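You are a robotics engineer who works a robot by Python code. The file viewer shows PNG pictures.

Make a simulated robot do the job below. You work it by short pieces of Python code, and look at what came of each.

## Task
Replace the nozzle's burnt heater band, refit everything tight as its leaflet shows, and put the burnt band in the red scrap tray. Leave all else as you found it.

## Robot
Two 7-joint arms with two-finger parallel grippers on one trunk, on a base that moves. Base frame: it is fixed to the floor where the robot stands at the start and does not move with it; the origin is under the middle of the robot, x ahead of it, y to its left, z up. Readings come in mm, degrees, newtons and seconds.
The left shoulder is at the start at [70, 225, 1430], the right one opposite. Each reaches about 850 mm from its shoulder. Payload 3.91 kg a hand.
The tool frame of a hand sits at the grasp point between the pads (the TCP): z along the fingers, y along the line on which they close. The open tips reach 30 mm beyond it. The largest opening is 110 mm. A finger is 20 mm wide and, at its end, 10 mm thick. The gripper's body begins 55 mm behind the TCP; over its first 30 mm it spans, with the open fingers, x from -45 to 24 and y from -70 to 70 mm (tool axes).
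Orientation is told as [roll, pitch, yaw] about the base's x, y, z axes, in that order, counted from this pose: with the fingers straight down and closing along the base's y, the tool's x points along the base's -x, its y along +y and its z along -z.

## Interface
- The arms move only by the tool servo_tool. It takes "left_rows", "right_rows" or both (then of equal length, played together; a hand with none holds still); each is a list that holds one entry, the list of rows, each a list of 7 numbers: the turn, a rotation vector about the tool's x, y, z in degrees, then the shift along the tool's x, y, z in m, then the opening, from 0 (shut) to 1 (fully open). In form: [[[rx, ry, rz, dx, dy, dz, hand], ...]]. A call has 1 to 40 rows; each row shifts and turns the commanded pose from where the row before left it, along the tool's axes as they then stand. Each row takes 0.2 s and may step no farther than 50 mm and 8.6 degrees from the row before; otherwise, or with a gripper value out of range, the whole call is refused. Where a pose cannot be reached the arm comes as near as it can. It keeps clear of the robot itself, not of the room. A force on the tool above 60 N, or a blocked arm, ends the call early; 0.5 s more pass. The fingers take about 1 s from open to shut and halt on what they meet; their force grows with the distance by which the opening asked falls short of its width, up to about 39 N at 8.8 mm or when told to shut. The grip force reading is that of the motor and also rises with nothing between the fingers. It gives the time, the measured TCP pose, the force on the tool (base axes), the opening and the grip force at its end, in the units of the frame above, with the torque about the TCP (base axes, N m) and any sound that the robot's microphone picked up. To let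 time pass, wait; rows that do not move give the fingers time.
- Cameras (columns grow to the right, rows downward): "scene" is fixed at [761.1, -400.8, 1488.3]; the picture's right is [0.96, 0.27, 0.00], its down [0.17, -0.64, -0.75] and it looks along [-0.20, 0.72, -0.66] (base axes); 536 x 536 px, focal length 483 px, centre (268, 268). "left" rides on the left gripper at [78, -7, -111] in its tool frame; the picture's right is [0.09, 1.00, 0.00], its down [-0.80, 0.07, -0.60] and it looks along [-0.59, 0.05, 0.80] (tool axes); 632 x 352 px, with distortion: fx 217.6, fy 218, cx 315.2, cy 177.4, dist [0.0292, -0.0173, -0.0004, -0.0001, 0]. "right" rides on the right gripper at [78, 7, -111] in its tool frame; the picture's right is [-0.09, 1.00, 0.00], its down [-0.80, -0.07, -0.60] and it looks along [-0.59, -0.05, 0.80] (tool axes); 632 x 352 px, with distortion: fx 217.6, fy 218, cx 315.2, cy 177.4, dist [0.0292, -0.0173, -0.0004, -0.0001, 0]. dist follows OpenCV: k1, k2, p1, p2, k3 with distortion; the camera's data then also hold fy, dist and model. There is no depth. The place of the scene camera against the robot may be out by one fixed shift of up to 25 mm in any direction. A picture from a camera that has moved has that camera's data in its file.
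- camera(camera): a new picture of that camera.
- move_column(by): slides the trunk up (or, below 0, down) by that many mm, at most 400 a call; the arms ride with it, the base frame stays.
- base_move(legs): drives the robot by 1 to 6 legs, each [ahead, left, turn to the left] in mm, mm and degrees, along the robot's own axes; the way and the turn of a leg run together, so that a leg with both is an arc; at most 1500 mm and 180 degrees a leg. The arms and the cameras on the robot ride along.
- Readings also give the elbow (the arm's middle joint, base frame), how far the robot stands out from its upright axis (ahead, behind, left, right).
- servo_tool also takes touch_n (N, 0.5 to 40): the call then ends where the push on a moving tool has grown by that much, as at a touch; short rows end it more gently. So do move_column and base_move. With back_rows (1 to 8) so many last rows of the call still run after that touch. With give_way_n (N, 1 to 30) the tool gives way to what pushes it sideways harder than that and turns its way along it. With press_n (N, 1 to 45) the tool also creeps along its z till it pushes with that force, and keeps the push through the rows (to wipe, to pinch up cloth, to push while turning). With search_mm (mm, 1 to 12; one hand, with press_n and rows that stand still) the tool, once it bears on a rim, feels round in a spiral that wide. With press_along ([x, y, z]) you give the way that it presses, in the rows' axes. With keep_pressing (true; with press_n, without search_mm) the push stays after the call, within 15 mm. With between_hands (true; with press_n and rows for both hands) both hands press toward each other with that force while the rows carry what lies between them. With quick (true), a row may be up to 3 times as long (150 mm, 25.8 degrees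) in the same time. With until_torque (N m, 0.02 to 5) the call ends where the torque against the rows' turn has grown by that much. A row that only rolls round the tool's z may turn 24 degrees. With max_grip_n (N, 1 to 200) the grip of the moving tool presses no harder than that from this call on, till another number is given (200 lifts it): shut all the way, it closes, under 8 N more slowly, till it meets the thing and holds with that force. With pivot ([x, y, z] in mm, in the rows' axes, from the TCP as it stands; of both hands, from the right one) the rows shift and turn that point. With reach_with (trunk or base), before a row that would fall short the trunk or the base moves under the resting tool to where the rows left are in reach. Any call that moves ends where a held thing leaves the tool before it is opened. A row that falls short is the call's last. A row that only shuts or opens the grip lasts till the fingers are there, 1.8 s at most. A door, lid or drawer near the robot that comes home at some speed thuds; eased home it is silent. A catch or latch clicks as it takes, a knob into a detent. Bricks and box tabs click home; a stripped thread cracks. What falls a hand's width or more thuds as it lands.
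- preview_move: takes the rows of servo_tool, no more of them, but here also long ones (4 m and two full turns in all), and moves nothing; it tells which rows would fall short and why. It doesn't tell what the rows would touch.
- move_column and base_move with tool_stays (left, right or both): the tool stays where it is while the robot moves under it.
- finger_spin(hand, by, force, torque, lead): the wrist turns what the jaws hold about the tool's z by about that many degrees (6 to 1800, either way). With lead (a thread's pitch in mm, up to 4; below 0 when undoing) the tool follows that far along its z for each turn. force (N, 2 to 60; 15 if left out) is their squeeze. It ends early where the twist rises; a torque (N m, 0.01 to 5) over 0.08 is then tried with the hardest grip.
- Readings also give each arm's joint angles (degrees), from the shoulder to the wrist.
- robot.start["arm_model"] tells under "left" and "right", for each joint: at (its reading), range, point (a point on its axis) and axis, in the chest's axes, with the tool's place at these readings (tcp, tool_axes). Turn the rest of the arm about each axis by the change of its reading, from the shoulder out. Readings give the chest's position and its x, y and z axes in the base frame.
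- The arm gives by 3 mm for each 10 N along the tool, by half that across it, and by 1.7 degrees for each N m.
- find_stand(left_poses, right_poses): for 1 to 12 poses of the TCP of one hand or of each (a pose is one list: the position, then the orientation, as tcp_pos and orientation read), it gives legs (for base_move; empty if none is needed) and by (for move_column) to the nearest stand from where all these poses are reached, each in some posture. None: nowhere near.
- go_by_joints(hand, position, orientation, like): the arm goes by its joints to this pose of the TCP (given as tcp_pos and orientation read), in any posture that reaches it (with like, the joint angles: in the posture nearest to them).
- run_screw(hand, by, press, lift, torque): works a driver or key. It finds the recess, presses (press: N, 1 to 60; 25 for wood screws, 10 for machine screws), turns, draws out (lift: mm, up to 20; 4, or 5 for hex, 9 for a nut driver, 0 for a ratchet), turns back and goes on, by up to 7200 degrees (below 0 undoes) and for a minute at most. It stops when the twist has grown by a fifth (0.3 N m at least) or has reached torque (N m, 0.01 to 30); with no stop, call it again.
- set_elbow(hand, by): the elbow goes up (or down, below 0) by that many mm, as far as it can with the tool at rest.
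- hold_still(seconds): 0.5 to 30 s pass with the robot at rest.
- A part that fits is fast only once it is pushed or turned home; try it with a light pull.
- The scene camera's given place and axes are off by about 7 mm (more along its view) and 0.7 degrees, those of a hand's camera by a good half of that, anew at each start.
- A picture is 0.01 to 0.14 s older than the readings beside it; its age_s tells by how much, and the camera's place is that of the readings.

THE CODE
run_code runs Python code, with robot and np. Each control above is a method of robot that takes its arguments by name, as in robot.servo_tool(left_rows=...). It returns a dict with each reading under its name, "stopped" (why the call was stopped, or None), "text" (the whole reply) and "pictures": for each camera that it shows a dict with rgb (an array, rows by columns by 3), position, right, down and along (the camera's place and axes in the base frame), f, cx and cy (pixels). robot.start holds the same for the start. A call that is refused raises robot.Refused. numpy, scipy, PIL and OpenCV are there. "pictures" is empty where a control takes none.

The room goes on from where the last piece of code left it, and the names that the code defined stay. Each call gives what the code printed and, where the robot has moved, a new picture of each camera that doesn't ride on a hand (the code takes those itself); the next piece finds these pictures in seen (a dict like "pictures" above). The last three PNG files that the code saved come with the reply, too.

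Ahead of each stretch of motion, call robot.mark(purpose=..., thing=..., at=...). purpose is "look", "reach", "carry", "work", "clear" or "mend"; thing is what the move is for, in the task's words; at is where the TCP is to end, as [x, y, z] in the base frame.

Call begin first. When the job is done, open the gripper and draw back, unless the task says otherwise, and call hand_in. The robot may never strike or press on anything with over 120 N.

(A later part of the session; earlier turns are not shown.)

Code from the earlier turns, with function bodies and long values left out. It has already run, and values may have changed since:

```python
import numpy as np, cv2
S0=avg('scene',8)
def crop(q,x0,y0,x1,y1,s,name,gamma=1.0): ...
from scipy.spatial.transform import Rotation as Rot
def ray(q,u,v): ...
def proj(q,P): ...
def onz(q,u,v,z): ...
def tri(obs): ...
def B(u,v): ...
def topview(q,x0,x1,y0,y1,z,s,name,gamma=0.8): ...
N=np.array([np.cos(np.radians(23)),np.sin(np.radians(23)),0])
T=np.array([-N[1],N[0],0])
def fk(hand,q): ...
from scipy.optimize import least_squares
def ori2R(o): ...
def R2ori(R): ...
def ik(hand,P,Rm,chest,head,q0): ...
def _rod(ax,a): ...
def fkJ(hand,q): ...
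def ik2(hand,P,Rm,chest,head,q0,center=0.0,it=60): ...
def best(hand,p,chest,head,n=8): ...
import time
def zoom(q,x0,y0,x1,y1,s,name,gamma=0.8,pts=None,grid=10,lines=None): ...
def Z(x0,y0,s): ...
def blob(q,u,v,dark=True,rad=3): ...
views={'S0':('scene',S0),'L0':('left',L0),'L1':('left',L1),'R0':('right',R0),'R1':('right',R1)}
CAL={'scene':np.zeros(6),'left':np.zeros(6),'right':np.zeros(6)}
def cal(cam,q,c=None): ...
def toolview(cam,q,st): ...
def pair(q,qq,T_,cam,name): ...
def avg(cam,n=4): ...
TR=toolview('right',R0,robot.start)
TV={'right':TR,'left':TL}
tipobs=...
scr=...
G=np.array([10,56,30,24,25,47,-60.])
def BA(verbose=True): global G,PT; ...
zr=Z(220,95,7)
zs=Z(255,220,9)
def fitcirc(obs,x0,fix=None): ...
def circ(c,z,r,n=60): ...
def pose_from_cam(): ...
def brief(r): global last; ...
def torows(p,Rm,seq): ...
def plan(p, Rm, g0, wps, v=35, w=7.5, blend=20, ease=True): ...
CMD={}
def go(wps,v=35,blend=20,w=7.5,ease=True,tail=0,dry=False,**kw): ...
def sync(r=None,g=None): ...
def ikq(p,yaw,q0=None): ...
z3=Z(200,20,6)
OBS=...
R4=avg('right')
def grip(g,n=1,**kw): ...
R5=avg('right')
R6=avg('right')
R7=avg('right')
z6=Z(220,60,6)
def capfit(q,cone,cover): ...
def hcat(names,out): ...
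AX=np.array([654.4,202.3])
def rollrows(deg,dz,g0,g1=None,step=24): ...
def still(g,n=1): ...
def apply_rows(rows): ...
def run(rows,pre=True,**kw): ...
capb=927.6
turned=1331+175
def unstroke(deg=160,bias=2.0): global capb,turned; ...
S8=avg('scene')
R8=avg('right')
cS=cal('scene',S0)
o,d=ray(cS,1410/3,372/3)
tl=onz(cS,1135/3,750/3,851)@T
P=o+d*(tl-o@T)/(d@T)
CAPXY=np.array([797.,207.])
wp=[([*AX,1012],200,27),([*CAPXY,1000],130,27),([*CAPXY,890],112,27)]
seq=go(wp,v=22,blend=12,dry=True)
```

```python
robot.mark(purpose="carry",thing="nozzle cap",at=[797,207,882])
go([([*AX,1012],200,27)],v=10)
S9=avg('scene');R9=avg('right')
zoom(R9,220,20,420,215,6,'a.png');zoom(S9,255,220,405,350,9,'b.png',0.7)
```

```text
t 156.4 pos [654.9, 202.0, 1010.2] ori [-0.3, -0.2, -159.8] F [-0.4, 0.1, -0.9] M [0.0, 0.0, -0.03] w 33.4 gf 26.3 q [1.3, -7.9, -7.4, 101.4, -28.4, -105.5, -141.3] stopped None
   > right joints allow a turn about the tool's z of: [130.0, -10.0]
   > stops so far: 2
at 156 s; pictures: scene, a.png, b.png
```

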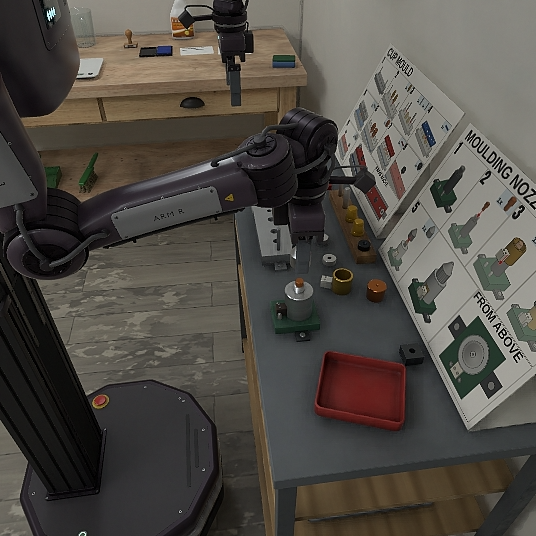

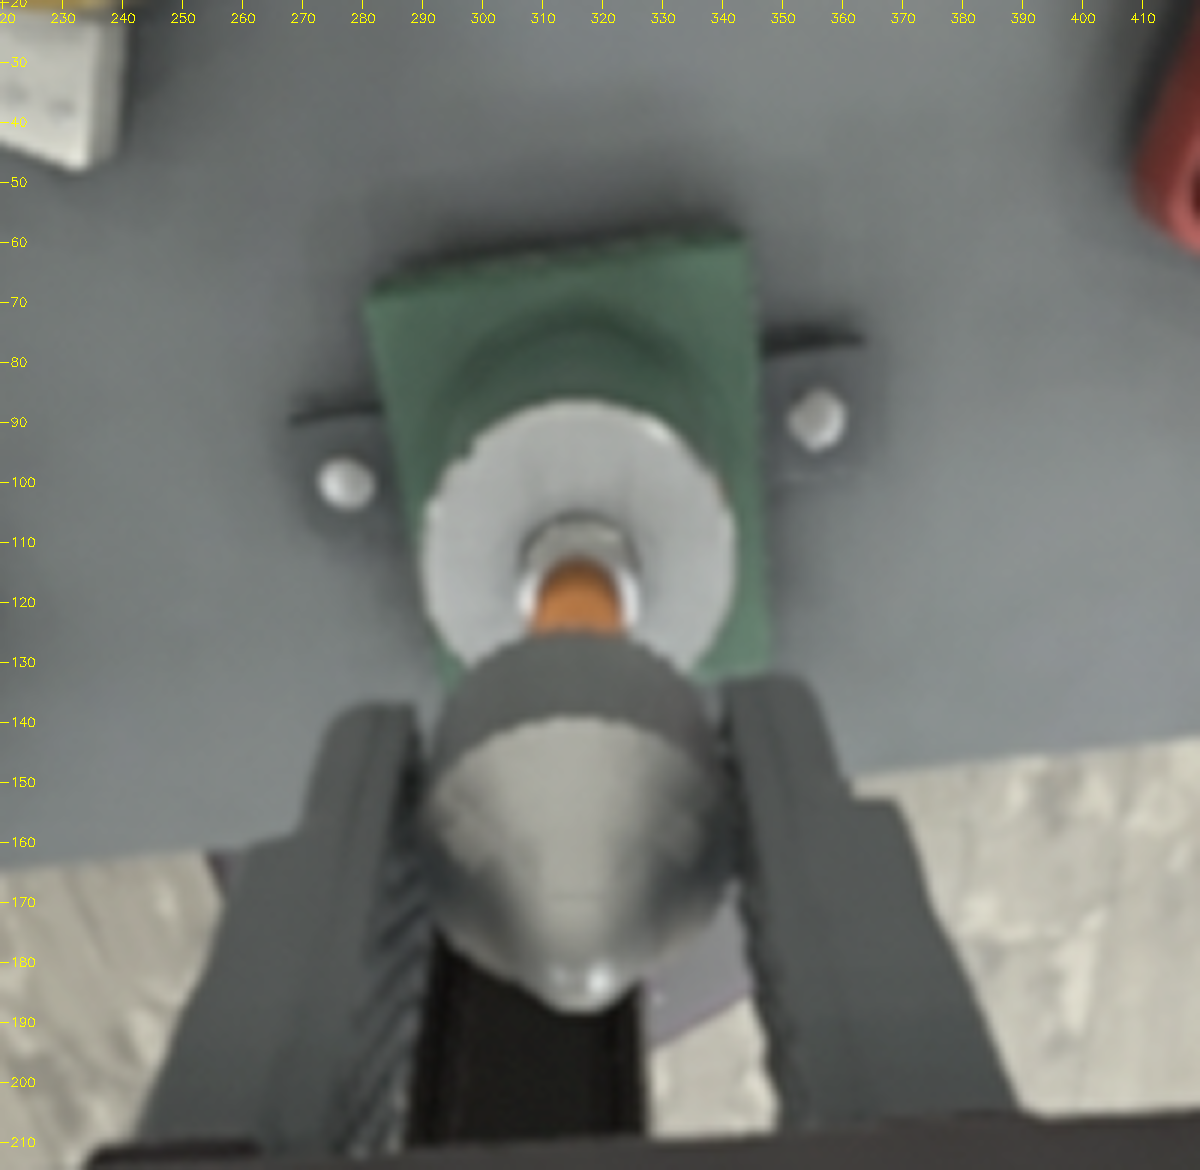

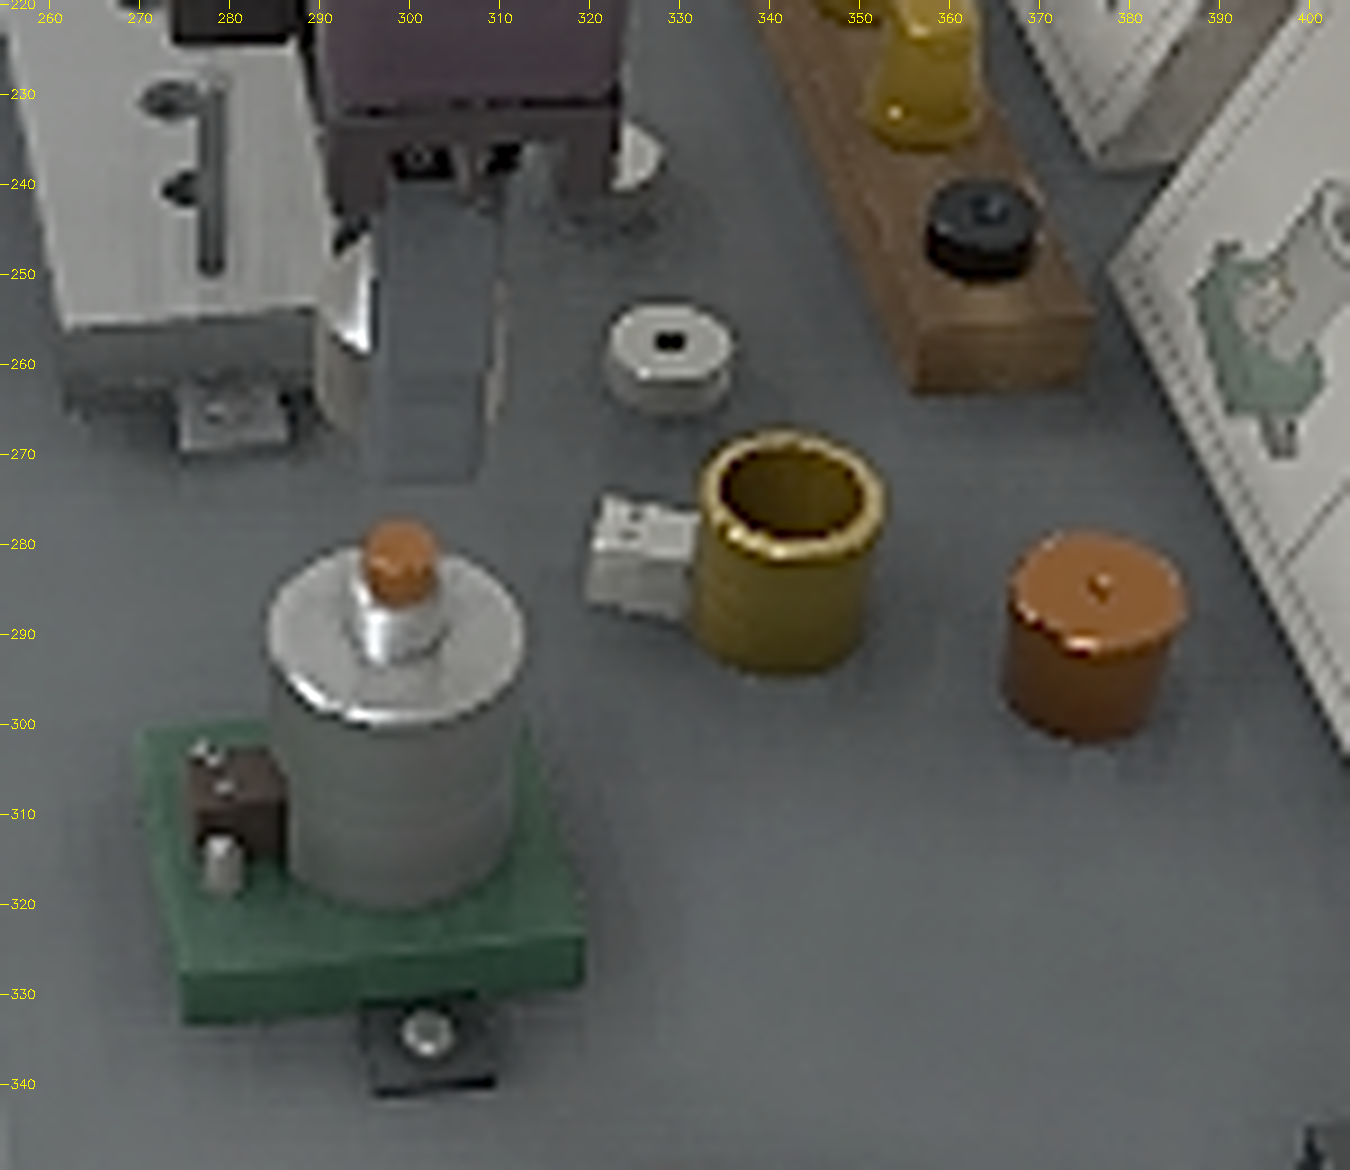

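```python
robot.mark(purpose="carry",thing="nozzle cap",at=[797,207,882])
wp=[([770,206,985],135,27),([*CAPXY,940],115,27),([*CAPXY,889],112,27)]
go(wp,v=26,blend=22,dry=True)
go(wp,v=26,blend=22)
r=run([[0,0,0,0,0,0.0015,27/110]]*9,touch_n=3)
p,Rm=pose_from_cam();print(p,R2ori(Rm))
R10=avg('right');zoom(R10,220,60,420,215,6,'a.png')
```

```text
16 every row is in reach
t 160.1 pos [795.4, 207.3, 885.9] ori [0.0, -0.2, 112.1] F [0.2, -0.4, -1.4] M [0.02, -0.05, 0.02] w 33.4 gf 23.7 q [26.3, -4.6, -6.0, 51.7, 5.6, -78.0, -86.7] stopped None
   > right joints allow a turn about the tool's z of: [60.0, -230.0]
   > stops so far: 2
t 161.7 pos [797.4, 206.5, 881.5] ori [0.1, -0.2, 112.3] F [0.4, -0.7, -0.5] M [0.01, -0.01, -0.01] w 33.4 gf 23.3 q [27.2, -4.6, -5.7, 49.5, 5.3, -76.8, -86.6] stopped stopped in row 6 (right hand): the force on the tool changed by as much as was asked; the commanded pose now lies on the row's line, as far along as the tool got
   > right joints allow a turn about the tool's z of: [70.0, -230.0]
   > stops so far: 2
   > stopped in row 6 (right hand): the force on the tool changed by as much as was asked; the commanded pose now lies on the row's line, as far along as the tool got
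[797.4  207.32 880.16] [  0.15  -0.19 112.14]
at 162 s; pictures: scene, a.png
```

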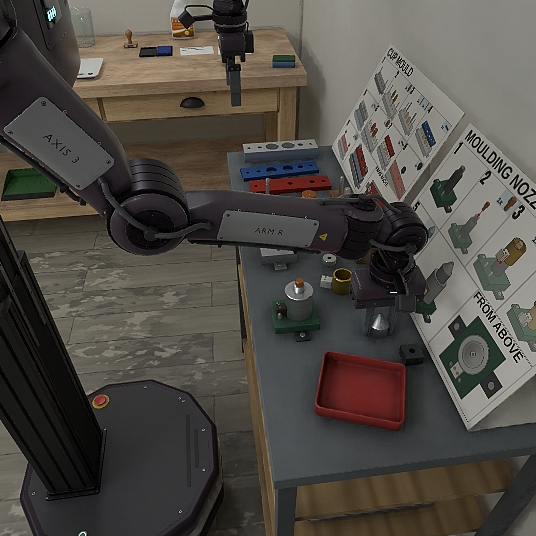

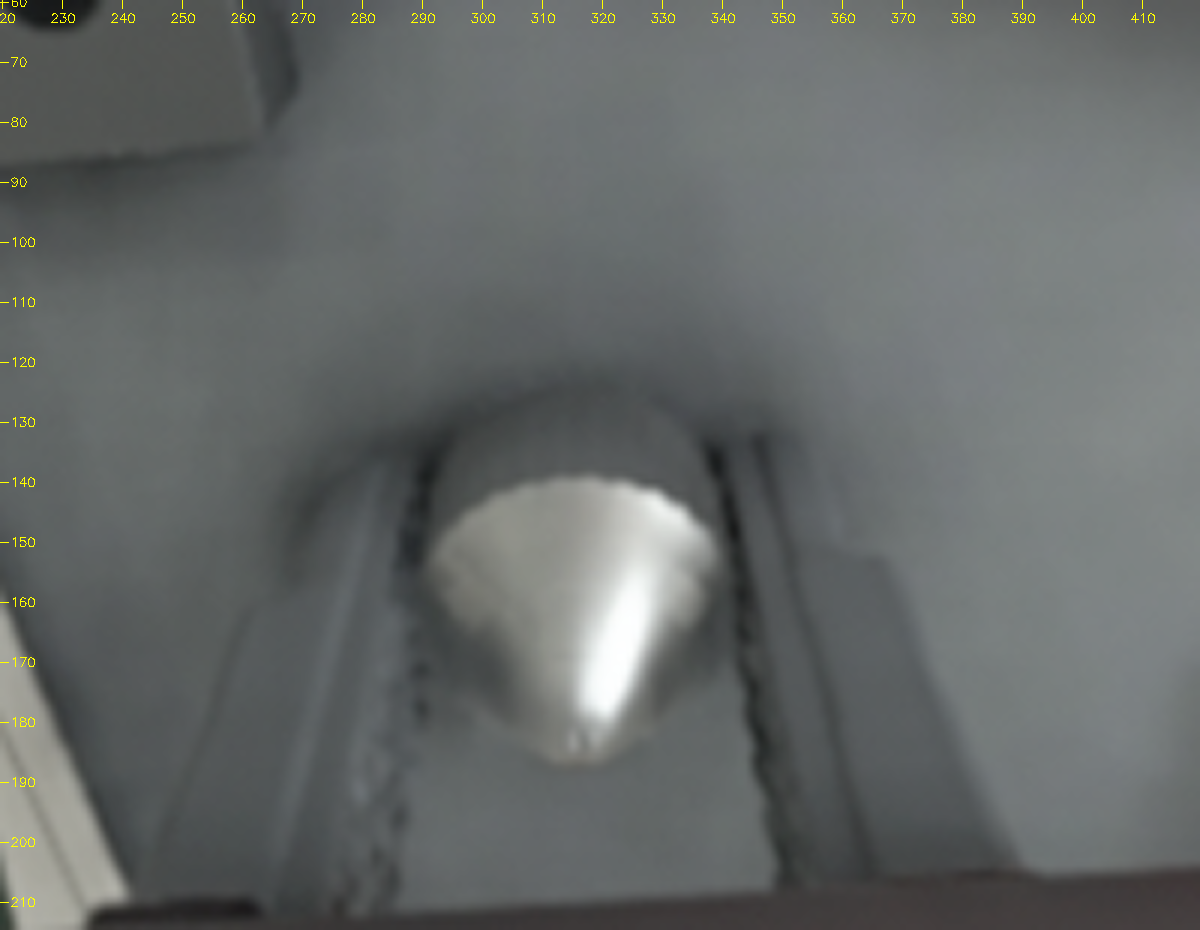

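```python
CMD.update(p=np.array([*CAPXY,881.]),R=ori2R([0,0,112]),g=27)
robot.mark(purpose="clear",thing="nozzle cap",at=[797,207,930])
grip(50)
R11=avg('right')
robot.mark(purpose="reach",thing="nozzle cover",at=[654,202,922])
YC=-12
wp=[([*CAPXY,932],70,62),([752,205,942],8,68),([*AX,975],YC,68)]
go(wp,v=26,blend=15,dry=True)
go(wp,v=26,blend=15,tail=1)
p,Rm=pose_from_cam();print(p,R2ori(Rm))
R12=avg('right');S12=avg('scene');zoom(R12,220,40,420,215,7,'a.png');zoom(S12,255,240,425,370,8,'b.png',0.7)
```

```text
t 162.4 pos [796.0, 205.8, 881.2] ori [0.1, -0.1, 112.3] F [-0.1, -0.5, 0.2] M [-0.02, 0.01, -0.01] w 50.2 gf 0.0 q [27.0, -4.6, -5.8, 49.7, 5.4, -76.9, -86.6] stopped None
   > right_mean force: [0.17, 0.08, -0.34]
   > right joints allow a turn about the tool's z of: [70.0, -230.0]
   > stops so far: 2
20 every row is in reach
t 167.8 pos [653.2, 200.9, 975.1] ori [0.2, 0.4, -11.8] F [0.6, 0.5, -0.8] M [0.03, -0.02, 0.01] w 67.3 gf 0.1 q [3.2, 2.8, -26.0, 96.7, 28.2, -99.2, 33.3] stopped None
   > right joints allow a turn about the tool's z of: [170.0, -30.0]
   > stops so far: 2
[652.39 202.94 974.61] [  0.32   0.42 -11.78]
at 168 s; pictures: scene, a.png, b.png
```

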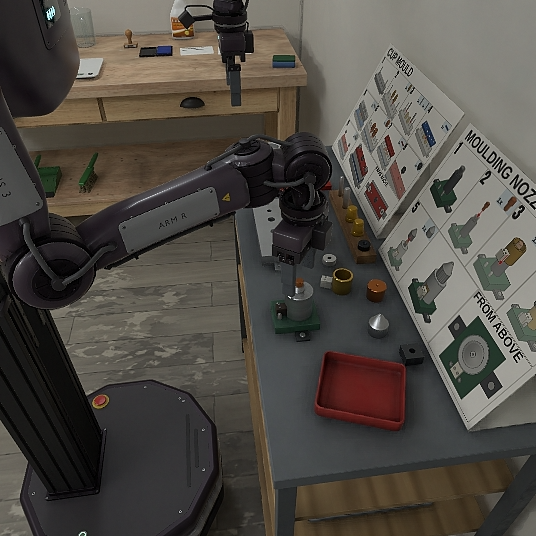

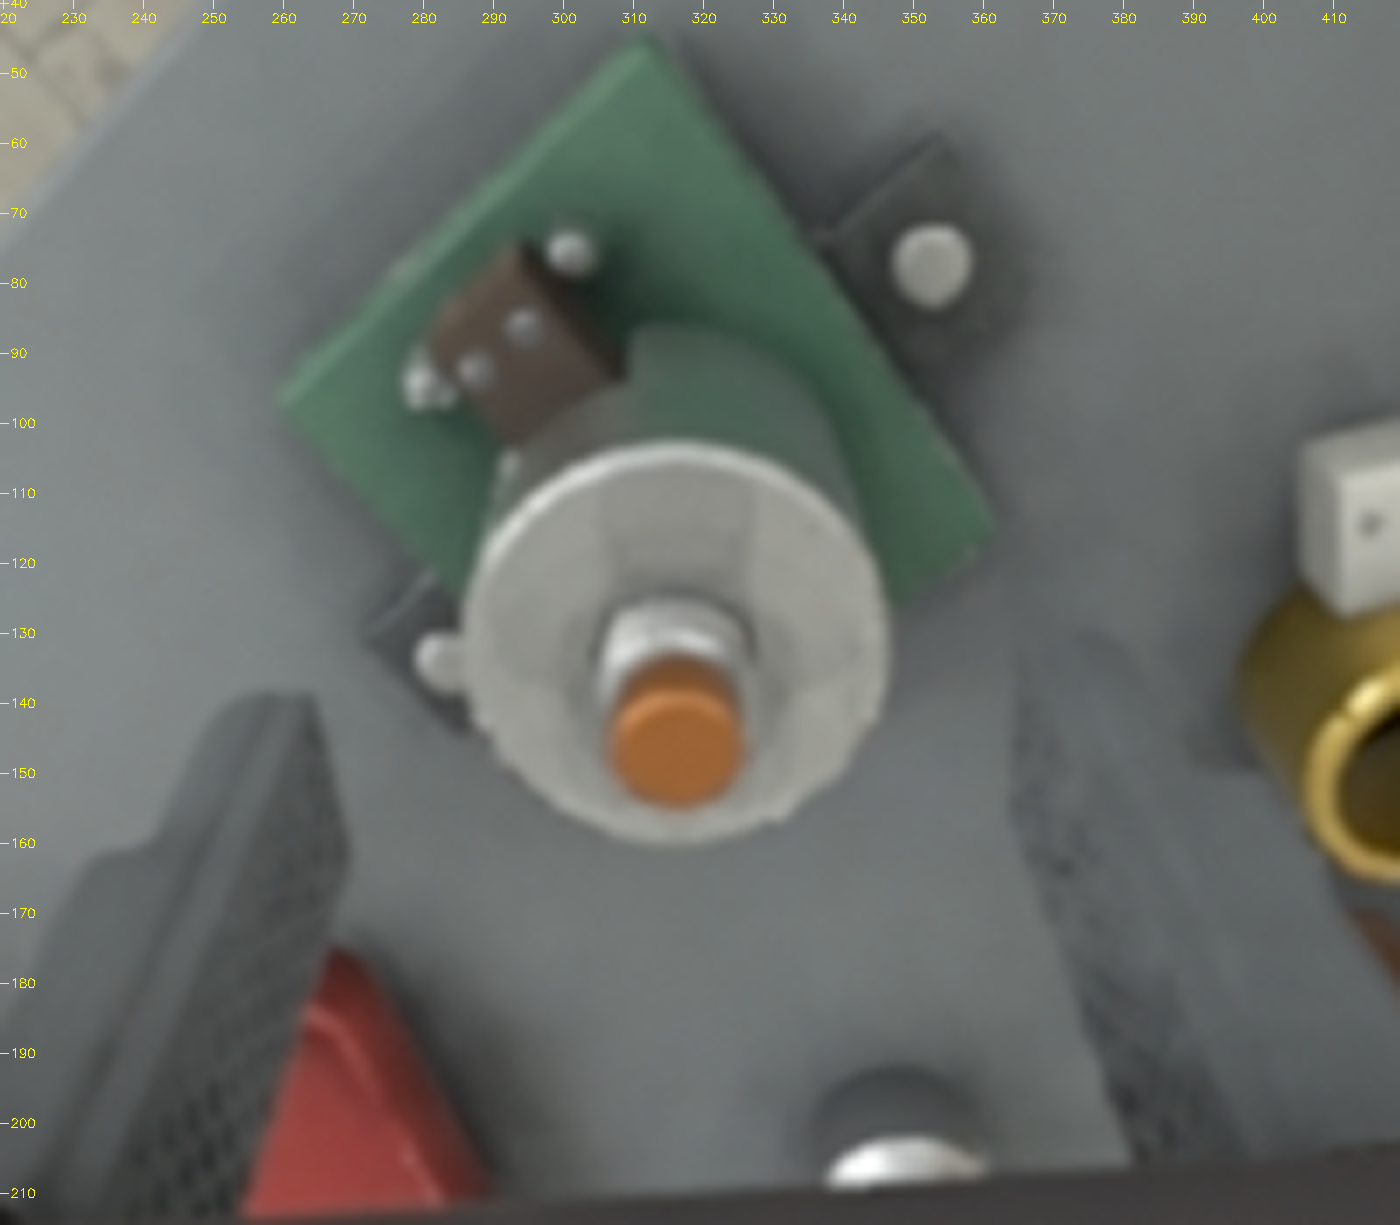

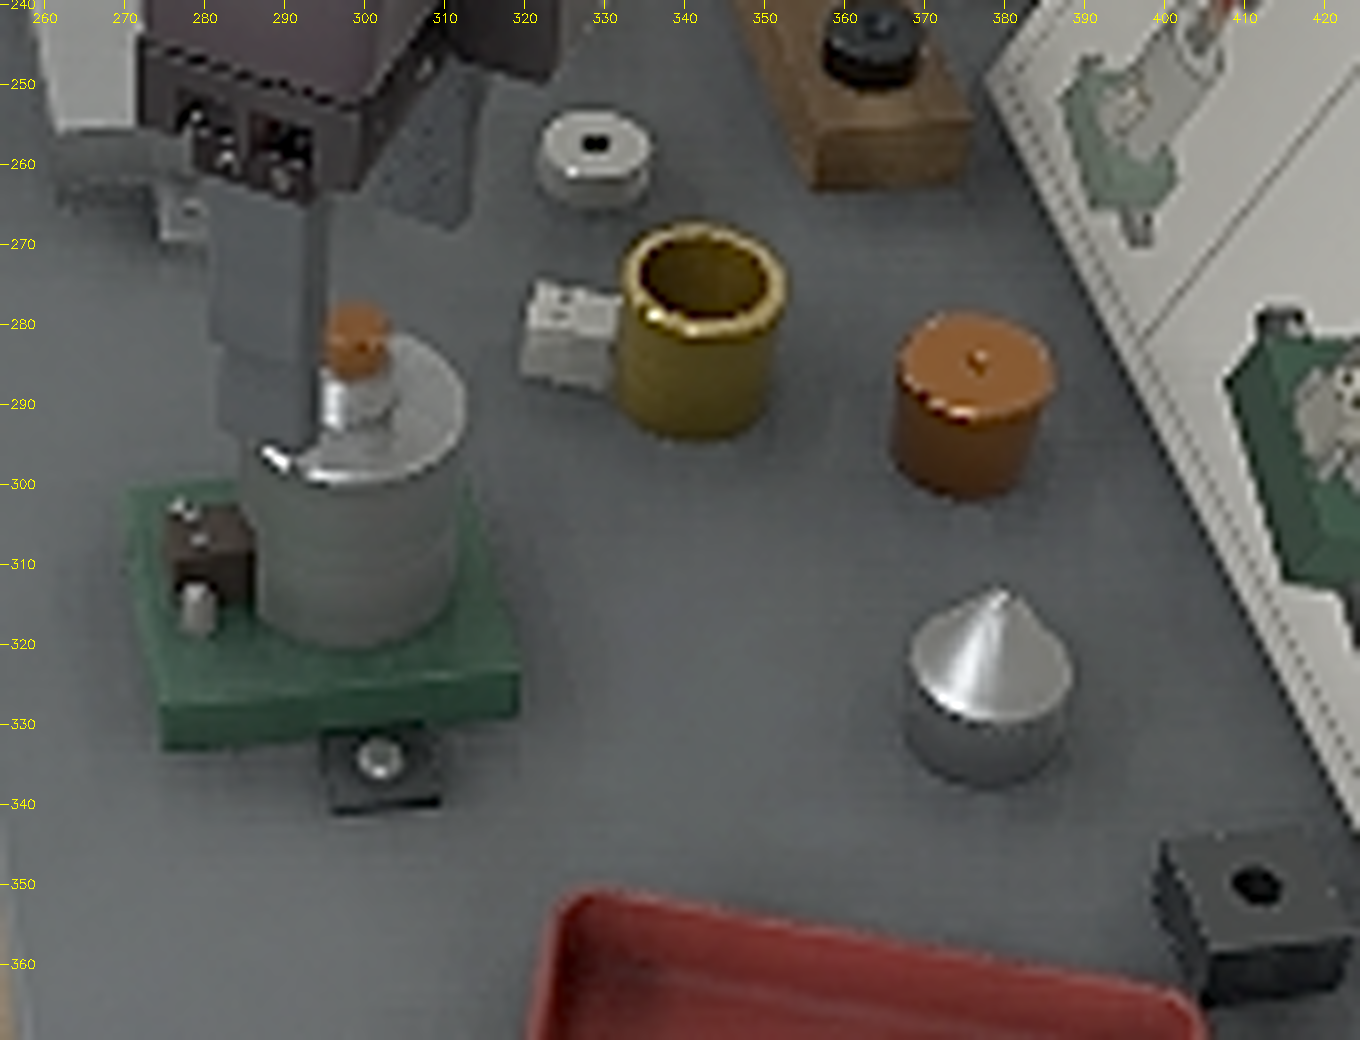

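```python
z9=Z(220,20,6);z12=Z(220,40,7)
for k,q in dict(R4=R4,R5=R5,R6=R6,R7=R7,R8=R8,R9=R9,R12=R12).items():views[k]=('right',q)
def addobs(vn,zf,**d):
    global OBS
    OBS=[o for o in OBS if not(o[0]==vn and o[1] in d)]+[(vn,k,*zf(*p)) for k,p in d.items()]
addobs('R4',z6,pinL=(333,330),tL=(352,405),tR=(363,457),pinR=(367,489),gFL=(250,160),gBL=(805,105))
addobs('R5',z6,pinL=(321,324),tL=(340,400),tR=(352,452),gFL=(238,155),gBL=(793,100))
addobs('R6',z6,lugR=(727,37),pinR=(815,401),tR=(779,459),gFR=(935,288),gBL=(297,410))
addobs('R7',z6,lugL=(307,348),lugR=(858,243),gBL=(308,145),gBR=(773,52))
addobs('R8',z6,lugL=(290,259),lugR=(844,332),gBL=(368,62),gBR=(827,125))
addobs('R9',z9,lugL=(347,484),lugR=(818,420),gBL=(363,300),gBR=(745,240),gFR=(772,672))
addobs('R12',z12,lugL=(932,265),pinL=(568,250),pinR=(421,383),tL=(524,326),tR=(476,371),gFL=(652,38),gFR=(274,402),gBL=(998,525),lugR=(443,661),nR=(1371,523))
addobs('R3',z3,gBL=(877,265),gBR=(880,637))
addobs('S0',zs,gBR=(585,932))
addobs('R7',lambda u,v:((u+.5)/2-.5,(v+.5)/2-.5),nn=(235,67),nf=(91,109),h1=(258,318),h2=(200,328),h3=(131,342),h4=(81,351))
CIRC=[('R4',[z6(*p) for p in[(590,325),(392,510),(786,490),(460,375),(720,372)]]),('R5',[z6(*p) for p in[(575,317),(440,373),(710,368)]]),
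('R6',[z6(*p) for p in[(578,286),(382,470),(771,460),(450,334),(705,333)]]),('R7',[z6(*p) for p in[(578,271),(385,455),(773,445),(450,320),(705,317)]]),
('R8',[z6(*p) for p in[(572,264),(377,440),(440,316),(700,312)]]),('R9',[z9(*p) for p in[(578,399),(421,555),(737,545)]]),
('R12',[z12(*p) for p in[(678,439),(462,640),(891,635),(678,846),(520,497),(835,497),(530,785),(825,785)]]),
('R3',[z3(*p) for p in[(536,590),(700,425),(861,575),(580,476),(820,476)]]),('R1',[zr(*p) for p in[(325,420),(450,316),(590,440),(560,510),(365,348),(540,352)]]),('S0',[zs(*p) for p in[(267,630),(526,630),(396,727)]])]
def shiftv(q,d):
    o=dict(q);o['position']=q['position']+d[:3]
    Rr=Rot.from_rotvec(np.radians(d[3:])).as_matrix()
    for k in('right','down','along'):o[k]=Rr@q[k]
    return o
def tcp_of(q):
    def M(v):
        u,_,vt=np.linalg.svd(np.stack([v['right'],v['down'],v['along']],1));return u@vt
    Rm=M(q)@M(TR).T
    return q['position']-Rm@TR['position'],Rm
READ={'R1':[570.8,214.7,1059.0],'R2':[584,214.1,1050.8],'R3':[654,201.7,1006.6],'R4':[653.2,203.2,954.7],'R5':[654.5,204.2,955.5],'R6':[654.1,200.7,961],'R7':[654.8,201.7,962.6],'R8':[653.6,200.6,963],'R9':[654.9,202,1010.2],'R12':[653.2,200.9,975.1]}
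DV={};CV=np.array([654.4,202.3,921.1,25.1])
def BA2():
    global PT,G,CV
    names=sorted({o[1] for o in OBS if sum(1 for p in OBS if p[1]==o[1])>1})
    P0=np.array([PT[n] if n in PT else tri([(cal(*views[o[0]]),o[2],o[3]) for o in OBS if o[1]==n])[0] for n in names])
    ob={vn:[o for o in OBS if o[0]==vn and o[1] in names] for vn in views}
    vs=[v for v in views if v!='S0'];nv=6*len(vs)
    sig=np.r_[[7,7,10,.6,.6,.6],[2.5,2.5,2.5,.35,.35,.35],[2.5,2.5,2.5,.35,.35,.35]]
    T0={v:tcp_of(views[v][1])[0] for v in READ}
    def f(x):
        C=dict(zip(('scene','left','right'),x[:18].reshape(3,6)));g=x[18:25];cv=x[25:29];D=dict(zip(vs,x[29:29+nv].reshape(-1,6)));P=x[29+nv:].reshape(-1,3);res=[]
        V={vn:cal(cam,shiftv(q,D[vn]) if vn in D else q,C[cam]) for vn,(cam,q) in views.items()}
        for vn,os_ in ob.items():
            if os_:res.append(((proj(V[vn],P[[names.index(o[1]) for o in os_]])-np.array([o[2:4] for o in os_]))/0.35).ravel())
        for vn,pts in CIRC:res.append(np.array([np.hypot(*(onz(V[vn],u,v,cv[2])[:2]-cv[:2]))-cv[3] for u,v in pts])/(0.5 if vn in('S0','R1') else 0.3))
        res.append(x[:18]/sig);res.append((x[29:29+nv].reshape(-1,6)/[.8,.8,.8,.07,.07,.07]).ravel())
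        for v in READ:res.append((T0[v]+D[v][:3]-READ[v])/0.9)
        p5,R5_=tcp_of(shiftv(R5,D['R5']));res.append([((np.r_[cv[:2],935]-p5)@R5_[:,1])/0.15])
        for h in('left','right'):
            v=cal(h,TV[h],C[h])
            res.append(((proj(v,[[sx*g[0],sy*g[1],g[2]] for sy in(-1,1) for sx in(1,-1)])-tipobs[h])/0.5).ravel())
            res.append(((proj(v,[[g[3],y,g[6]] for y in(-g[5],-g[4],g[4],g[5])])-scr[h])/0.7).ravel())
        res.append((g-[10,57,30,24,25,47,-55])/[1,2,1,10,20,20,10])
        return np.concatenate(res)
    s=least_squares(f,np.r_[CAL['scene'],CAL['left'],CAL['right'],G,CV,np.zeros(nv),P0.ravel()],loss='soft_l1',f_scale=2,max_nfev=12)
    for i,k in enumerate(('scene','left','right')):CAL[k]=s.x[6*i:6*i+6]
    G=s.x[18:25];CV=s.x[25:29];DV.update(zip(vs,s.x[29:29+nv].reshape(-1,6)));PT=dict(zip(names,s.x[29+nv:].reshape(-1,3)))
    sd=np.sqrt(np.diag(np.linalg.inv(s.jac.T@s.jac)))
    print('rms',np.sqrt(np.mean(s.fun**2)),CAL,sd[12:18],G,'cover',CV,sd[25:29])
    for v in READ:
        p,Rm=tcp_of(shiftv(views[v][1],DV[v]));print(v,p,R2ori(Rm),DV[v],READ[v])
    for n in('lugL','lugR','pinL','pinR','tL','tR','band','nR','nL','gFL','gFR','gBL','gBR'):print(n,PT[n])
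t0=time.time();BA2();print(time.time()-t0)
```

```text
rms 0.6612255662413835 {'scene': array([ 6.68, -8.58,  3.41,  0.4 , -0.17,  0.12]), 'left': array([ 1.5 , -0.62, -1.77,  0.09,  0.42,  0.11]), 'right': array([-1.65,  1.42,  2.51, -0.13,  0.36, -0.24])} [0.21 0.63 1.02 0.11 0.07 0.07] [  9.7   56.61  29.3   25.13  25.06  45.68 -66.98] cover [654.29 201.95 920.79  24.82] [0.25 0.26 1.09 0.1 ]
R1 [ 571.04  215.74 1058.92] [-0.03  0.03 23.52] [ 0.23 -0.88 -0.47 -0.03  0.   -0.04] [570.8, 214.7, 1059.0]
R2 [ 583.35  216.05 1050.75] [-0.23  0.31 23.58] [-0.38 -0.97  0.01  0.02  0.03 -0.  ] [584, 214.1, 1050.8]
R3 [ 653.6   202.49 1005.55] [ -0.05   0.12 -67.38] [ 1.26  0.21 -0.11  0.05 -0.02 -0.02] [654, 201.7, 1006.6]
R4 [651.78 203.68 955.5 ] [  0.12   0.24 -67.43] [ 0.19  0.19 -0.68 -0.02  0.02  0.01] [653.2, 203.2, 954.7]
R5 [653.44 203.57 955.65] [  0.23   0.18 -67.31] [ 0.76 -0.04  0.1  -0.03  0.02  0.01] [654.5, 204.2, 955.5]
R6 [654.49 202.04 961.3 ] [  0.35   0.22 146.7 ] [-0.63 -1.25  1.02 -0.    0.04  0.02] [654.1, 200.7, 961]
R7 [653.75 202.41 962.9 ] [   0.18   -0.47 -162.99] [ 0.53 -0.25 -0.24  0.02  0.    0.1 ] [654.8, 201.7, 962.6]
R8 [653.34 201.11 963.85] [   0.16    0.11 -145.01] [-0.03 -0.77 -0.2   0.01  0.    0.01] [653.6, 200.6, 963]
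R9 [ 653.46  202.07 1010.73] [  -0.21   -0.16 -159.97] [ 0.68 -0.61 -0.35 -0.01 -0.01 -0.02] [654.9, 202, 1010.2]
R12 [653.41 201.36 974.52] [  0.33   0.41 -11.81] [ 1.   -1.57 -0.11  0.01 -0.02 -0.02] [653.2, 200.9, 975.1]
lugL [636.36 244.28 859.38]
lugR [672.19 159.29 858.95]
pinL [616.58 199.81 881.38]
pinR [626.42 176.25 881.08]
tL [621.68 192.36 887.9 ]
tR [624.99 185.05 888.07]
band [718.14 299.78 887.3 ]
nR [685.84 297.28 870.4 ]
nL [686.09 304.24 870.37]
gFL [599.55 215.16 868.62]
gFR [625.24 153.13 869.12]
gBL [671.52 246.04 868.52]
gBR [697.74 184.19 868.59]
8.811989545822144
at 168 s; pictures: none, as the robot has not moved
```

```python
AX=CV[:2].copy()
def locate(q,obs=None,init=None,show=None,names=('lugL','lugR','pinL','pinR'),verbose=True):
    # true TCP from bright bolts/pins of the nozzle's base (and any hand-picked points)
    d=np.zeros(6) if init is None else init;obs=dict(obs or {})
    auto={}
    for it in range(2):
        v=cal('right',shiftv(q,d))
        for n in names:
            u,w=proj(v,PT[n])[0];dist=np.linalg.norm(PT[n]-v['position'])
            rad=int(round(218/dist*(7 if n.startswith('lug') else 4.5)))
            if rad+2<u<630-rad and rad+2<w<200:auto[n]=blob(q,u,w,False,rad)
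        al={**auto,**obs}
        def f(x):
            v=cal('right',shiftv(q,x))
            return np.r_[((proj(v,[PT[n] for n in al])-np.array(list(al.values())))/0.35).ravel(),x/[.9,.9,.9,.07,.07,.07]]
        s=least_squares(f,d,loss='soft_l1');d=s.x
    p,Rm=tcp_of(shiftv(q,d));q['true']=cal('right',shiftv(q,d));q['tcp']=p;q['Rm']=Rm
    if verbose:print('true tcp',p,R2ori(Rm),'shift',d[:3],'res px',dict(zip(al,(s.fun[:-6]*0.35).reshape(-1,2).round(1).tolist())))
    return p,Rm
robot.mark(purpose="reach",thing="nozzle cover",at=[654,202,922])
go([([654.8,202.4,922.5],YC,62)],v=14,tail=1)
R13=avg('right');locate(R13,names=('lugL','pinL','tL','tR'))
zoom(R13,220,50,420,215,7,'a.png',pts=proj(R13['true'],[PT[n] for n in('lugL','pinL','pinR','tL','tR','gFL','gFR','gBL')]),lines=[proj(R13['true'],circ(AX,CV[2],CV[3]))])
```

```text
t 169.8 pos [653.7, 201.1, 923.5] ori [-0.1, 0.2, -11.8] F [0.4, 0.2, -1.1] M [0.0, -0.01, 0.01] w 62.8 gf 0.1 q [1.9, -0.7, -23.0, 88.3, 27.1, -90.5, 31.3] stopped None
   > right joints allow a turn about the tool's z of: [110.0, -300.0]
   > stops so far: 2
true tcp [654.6  201.78 921.68] [ -0.18   0.2  -11.88] shift [ 1.51  0.11 -2.  ] res px {'lugL': [-0.2, 1.8], 'pinL': [0.2, 0.4], 'tL': [-0.9, -0.3], 'tR': [9.1, -1.4]}
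at 170 s; pictures: scene, a.png
```

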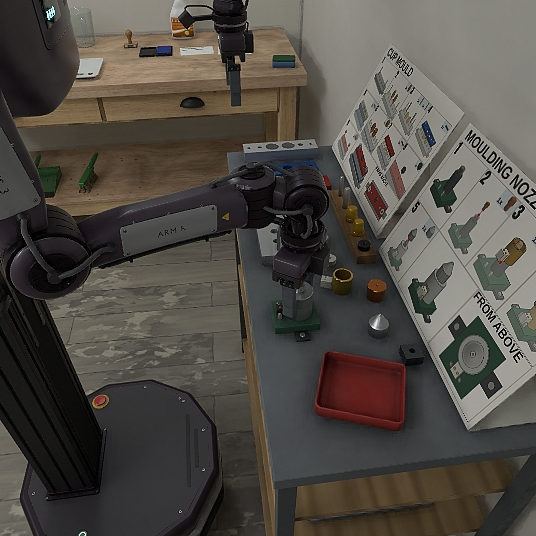

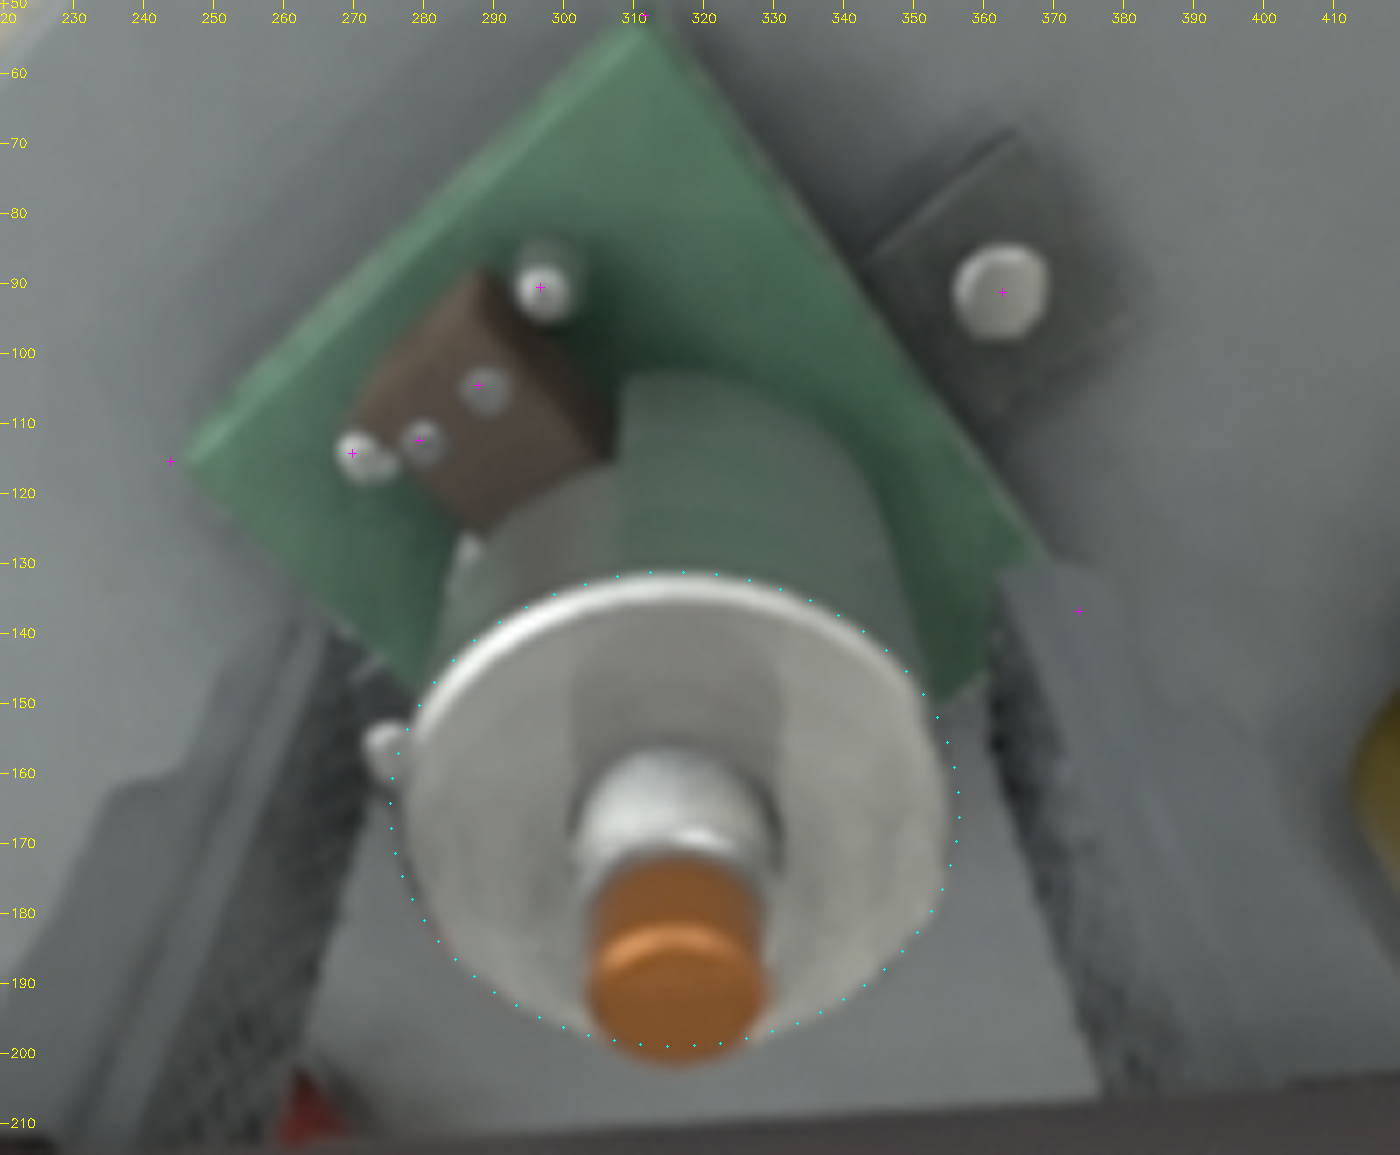

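```python
z13=Z(220,50,7)
def pk(zf,**d):return {k:zf(*v) for k,v in d.items()}
p,Rm=locate(R13,obs=pk(z13,lugL=(1001,292),pinL=(542,292),pinR=(358,457),tL=(484,390),tR=(422,441),gFR=(183,461),gFL=(650,20)),names=())
print(fitcirc([(R13['true'],[z13(*p_) for p_ in[(678,573),(402,810),(951,815),(470,653),(880,650),(490,970),(870,968)]])],[654,202,921,25]))
e=AX-p[:2];print('err',e)
if np.linalg.norm(e)<1.0:
    r=grip(40);r=grip(40,2)
    R14=avg('right');zoom(R14,220,50,420,215,7,'a.png')
```

```text
true tcp [653.75 201.75 923.45] [ -0.19   0.2  -11.87] shift [ 0.67  0.09 -0.23] res px {'lugL': [0.0, 0.4], 'pinL': [0.3, -0.2], 'pinR': [0.1, -0.4], 'tL': [-0.1, -0.4], 'tR': [0.4, 0.1], 'gFR': [-0.6, 0.2], 'gFL': [-0.3, 0.3]}
(array([ 581.1 ,  223.14, 1033.4 ,    0.  ]), array([ 0.,  0., -0.,  0., -0., -0.,  0.]))
err [0.55 0.2 ]
t 170.6 pos [654.8, 200.7, 922.9] ori [0.0, -0.2, -11.8] F [0.8, -1.2, -1.1] M [-0.02, 0.01, 0.02] w 48.2 gf 33.9 q [1.9, -0.5, -23.2, 88.5, 27.2, -90.1, 31.5] stopped None
   > right_mean force: [-0.08, -0.04, 0.18]
   > right joints allow a turn about the tool's z of: [110.0, -300.0]
   > stops so far: 2
t 171.1 pos [654.8, 200.8, 922.9] ori [0.0, -0.2, -11.8] F [1.1, 0.0, -0.3] M [-0.01, 0.02, 0.0] w 48.2 gf 33.3 q [1.9, -0.6, -23.2, 88.5, 27.2, -90.1, 31.5] stopped None
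   > right_mean force: [0.2, -0.28, 0.06]
   > right joints allow a turn about the tool's z of: [110.0, -300.0]
   > stops so far: 2
at 171 s; pictures: scene, a.png
```

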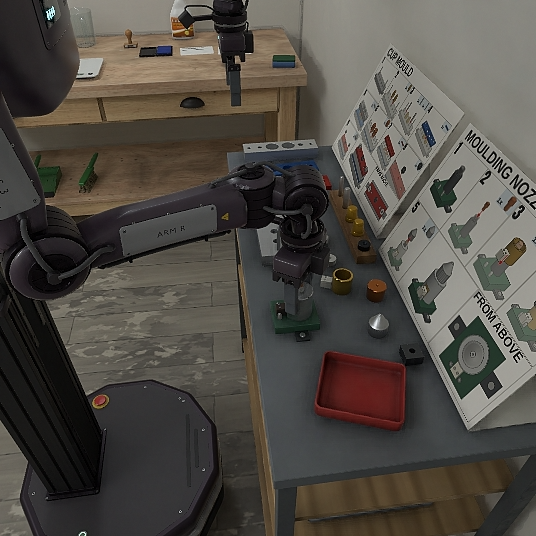

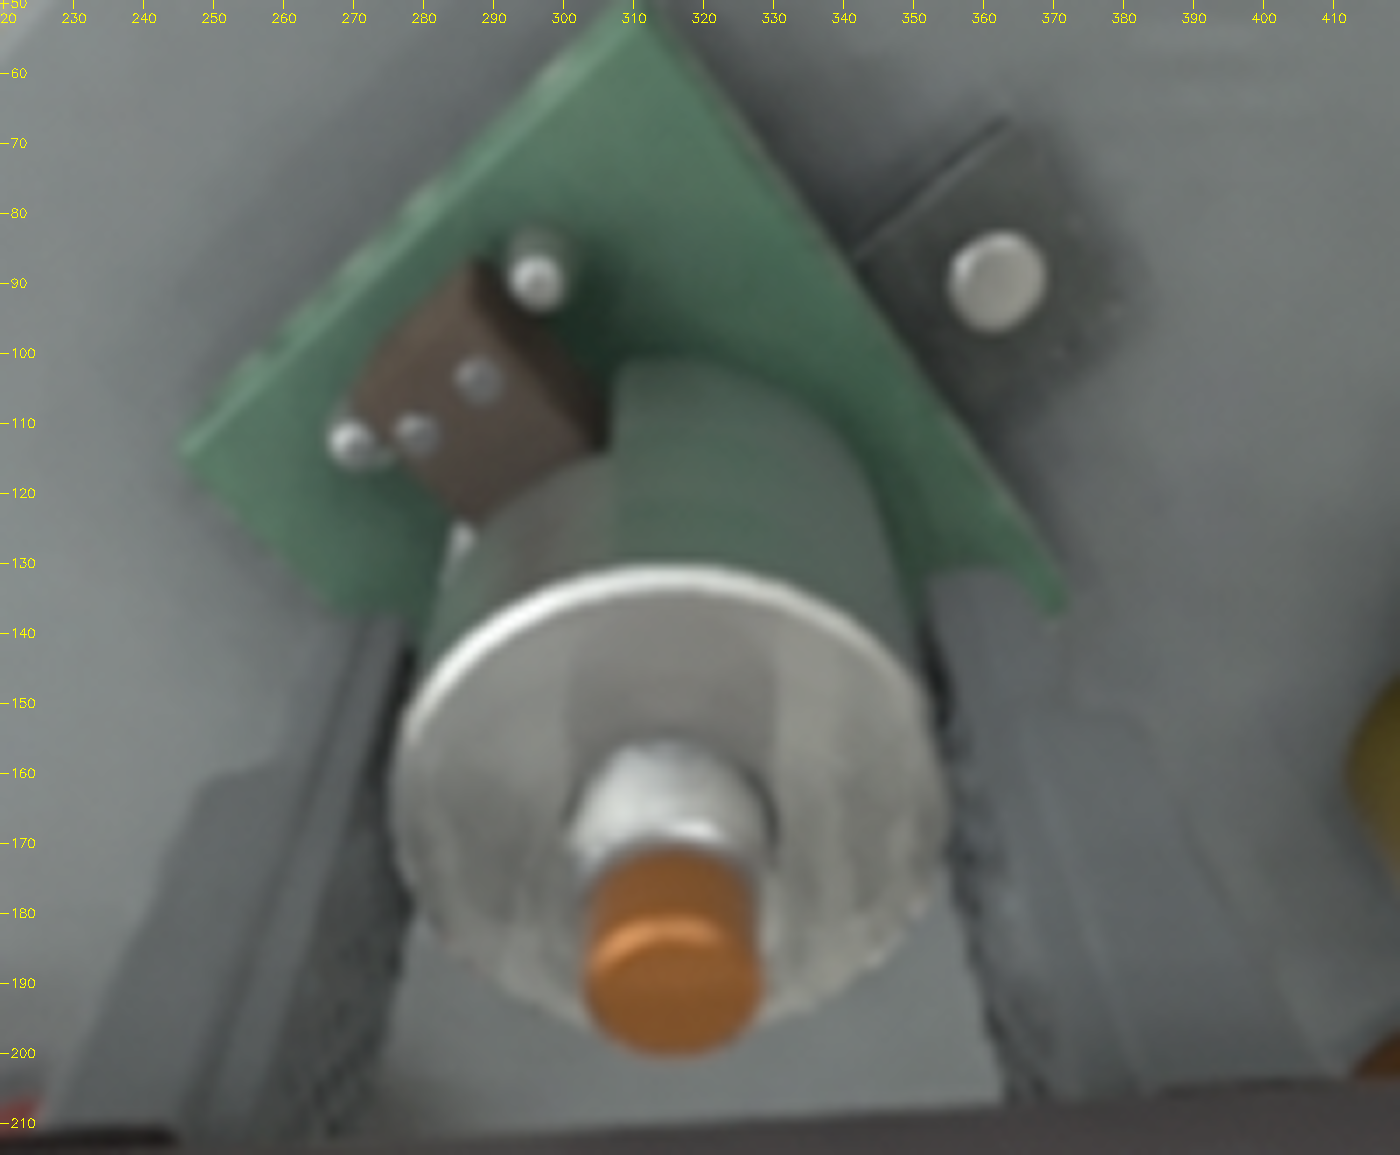

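```python
robot.mark(purpose="carry",thing="nozzle cover",at=[741,203,904])
COV0=CMD['p'].copy()
r=run([[0,0,0,0,0,-0.004,40/110]]*7,touch_n=10)
R15=avg('right')
if not r['stopped']:
    go([([*CMD['p'][:2],1006],YC,40)],v=11,tail=1)
R16=avg('right');S16=avg('scene');zoom(R15,220,40,420,215,5,'c.png');zoom(R16,220,20,420,215,6,'a.png');zoom(S16,255,220,405,350,9,'b.png',0.7)
```

```text
t 173.0 pos [655.3, 200.2, 951.6] ori [0.0, -0.2, -11.8] F [-0.5, -0.6, -0.7] M [-0.02, 0.0, 0.0] w 48.2 gf 33.6 q [2.5, 1.7, -25.2, 93.2, 28.0, -95.1, 32.7] stopped None
   > right joints allow a turn about the tool's z of: [180.0, -230.0]
   > stops so far: 2
t 175.2 pos [653.3, 202.2, 1005.7] ori [0.0, -0.2, -11.8] F [0.6, -0.3, -0.7] M [0.0, 0.02, -0.02] w 48.2 gf 33.3 q [5.1, 5.3, -28.1, 101.0, 28.4, -104.5, 35.5] stopped None
   > right joints allow a turn about the tool's z of: [160.0, -20.0]
   > stops so far: 2
at 175 s; pictures: scene, c.png, a.png, b.png
```

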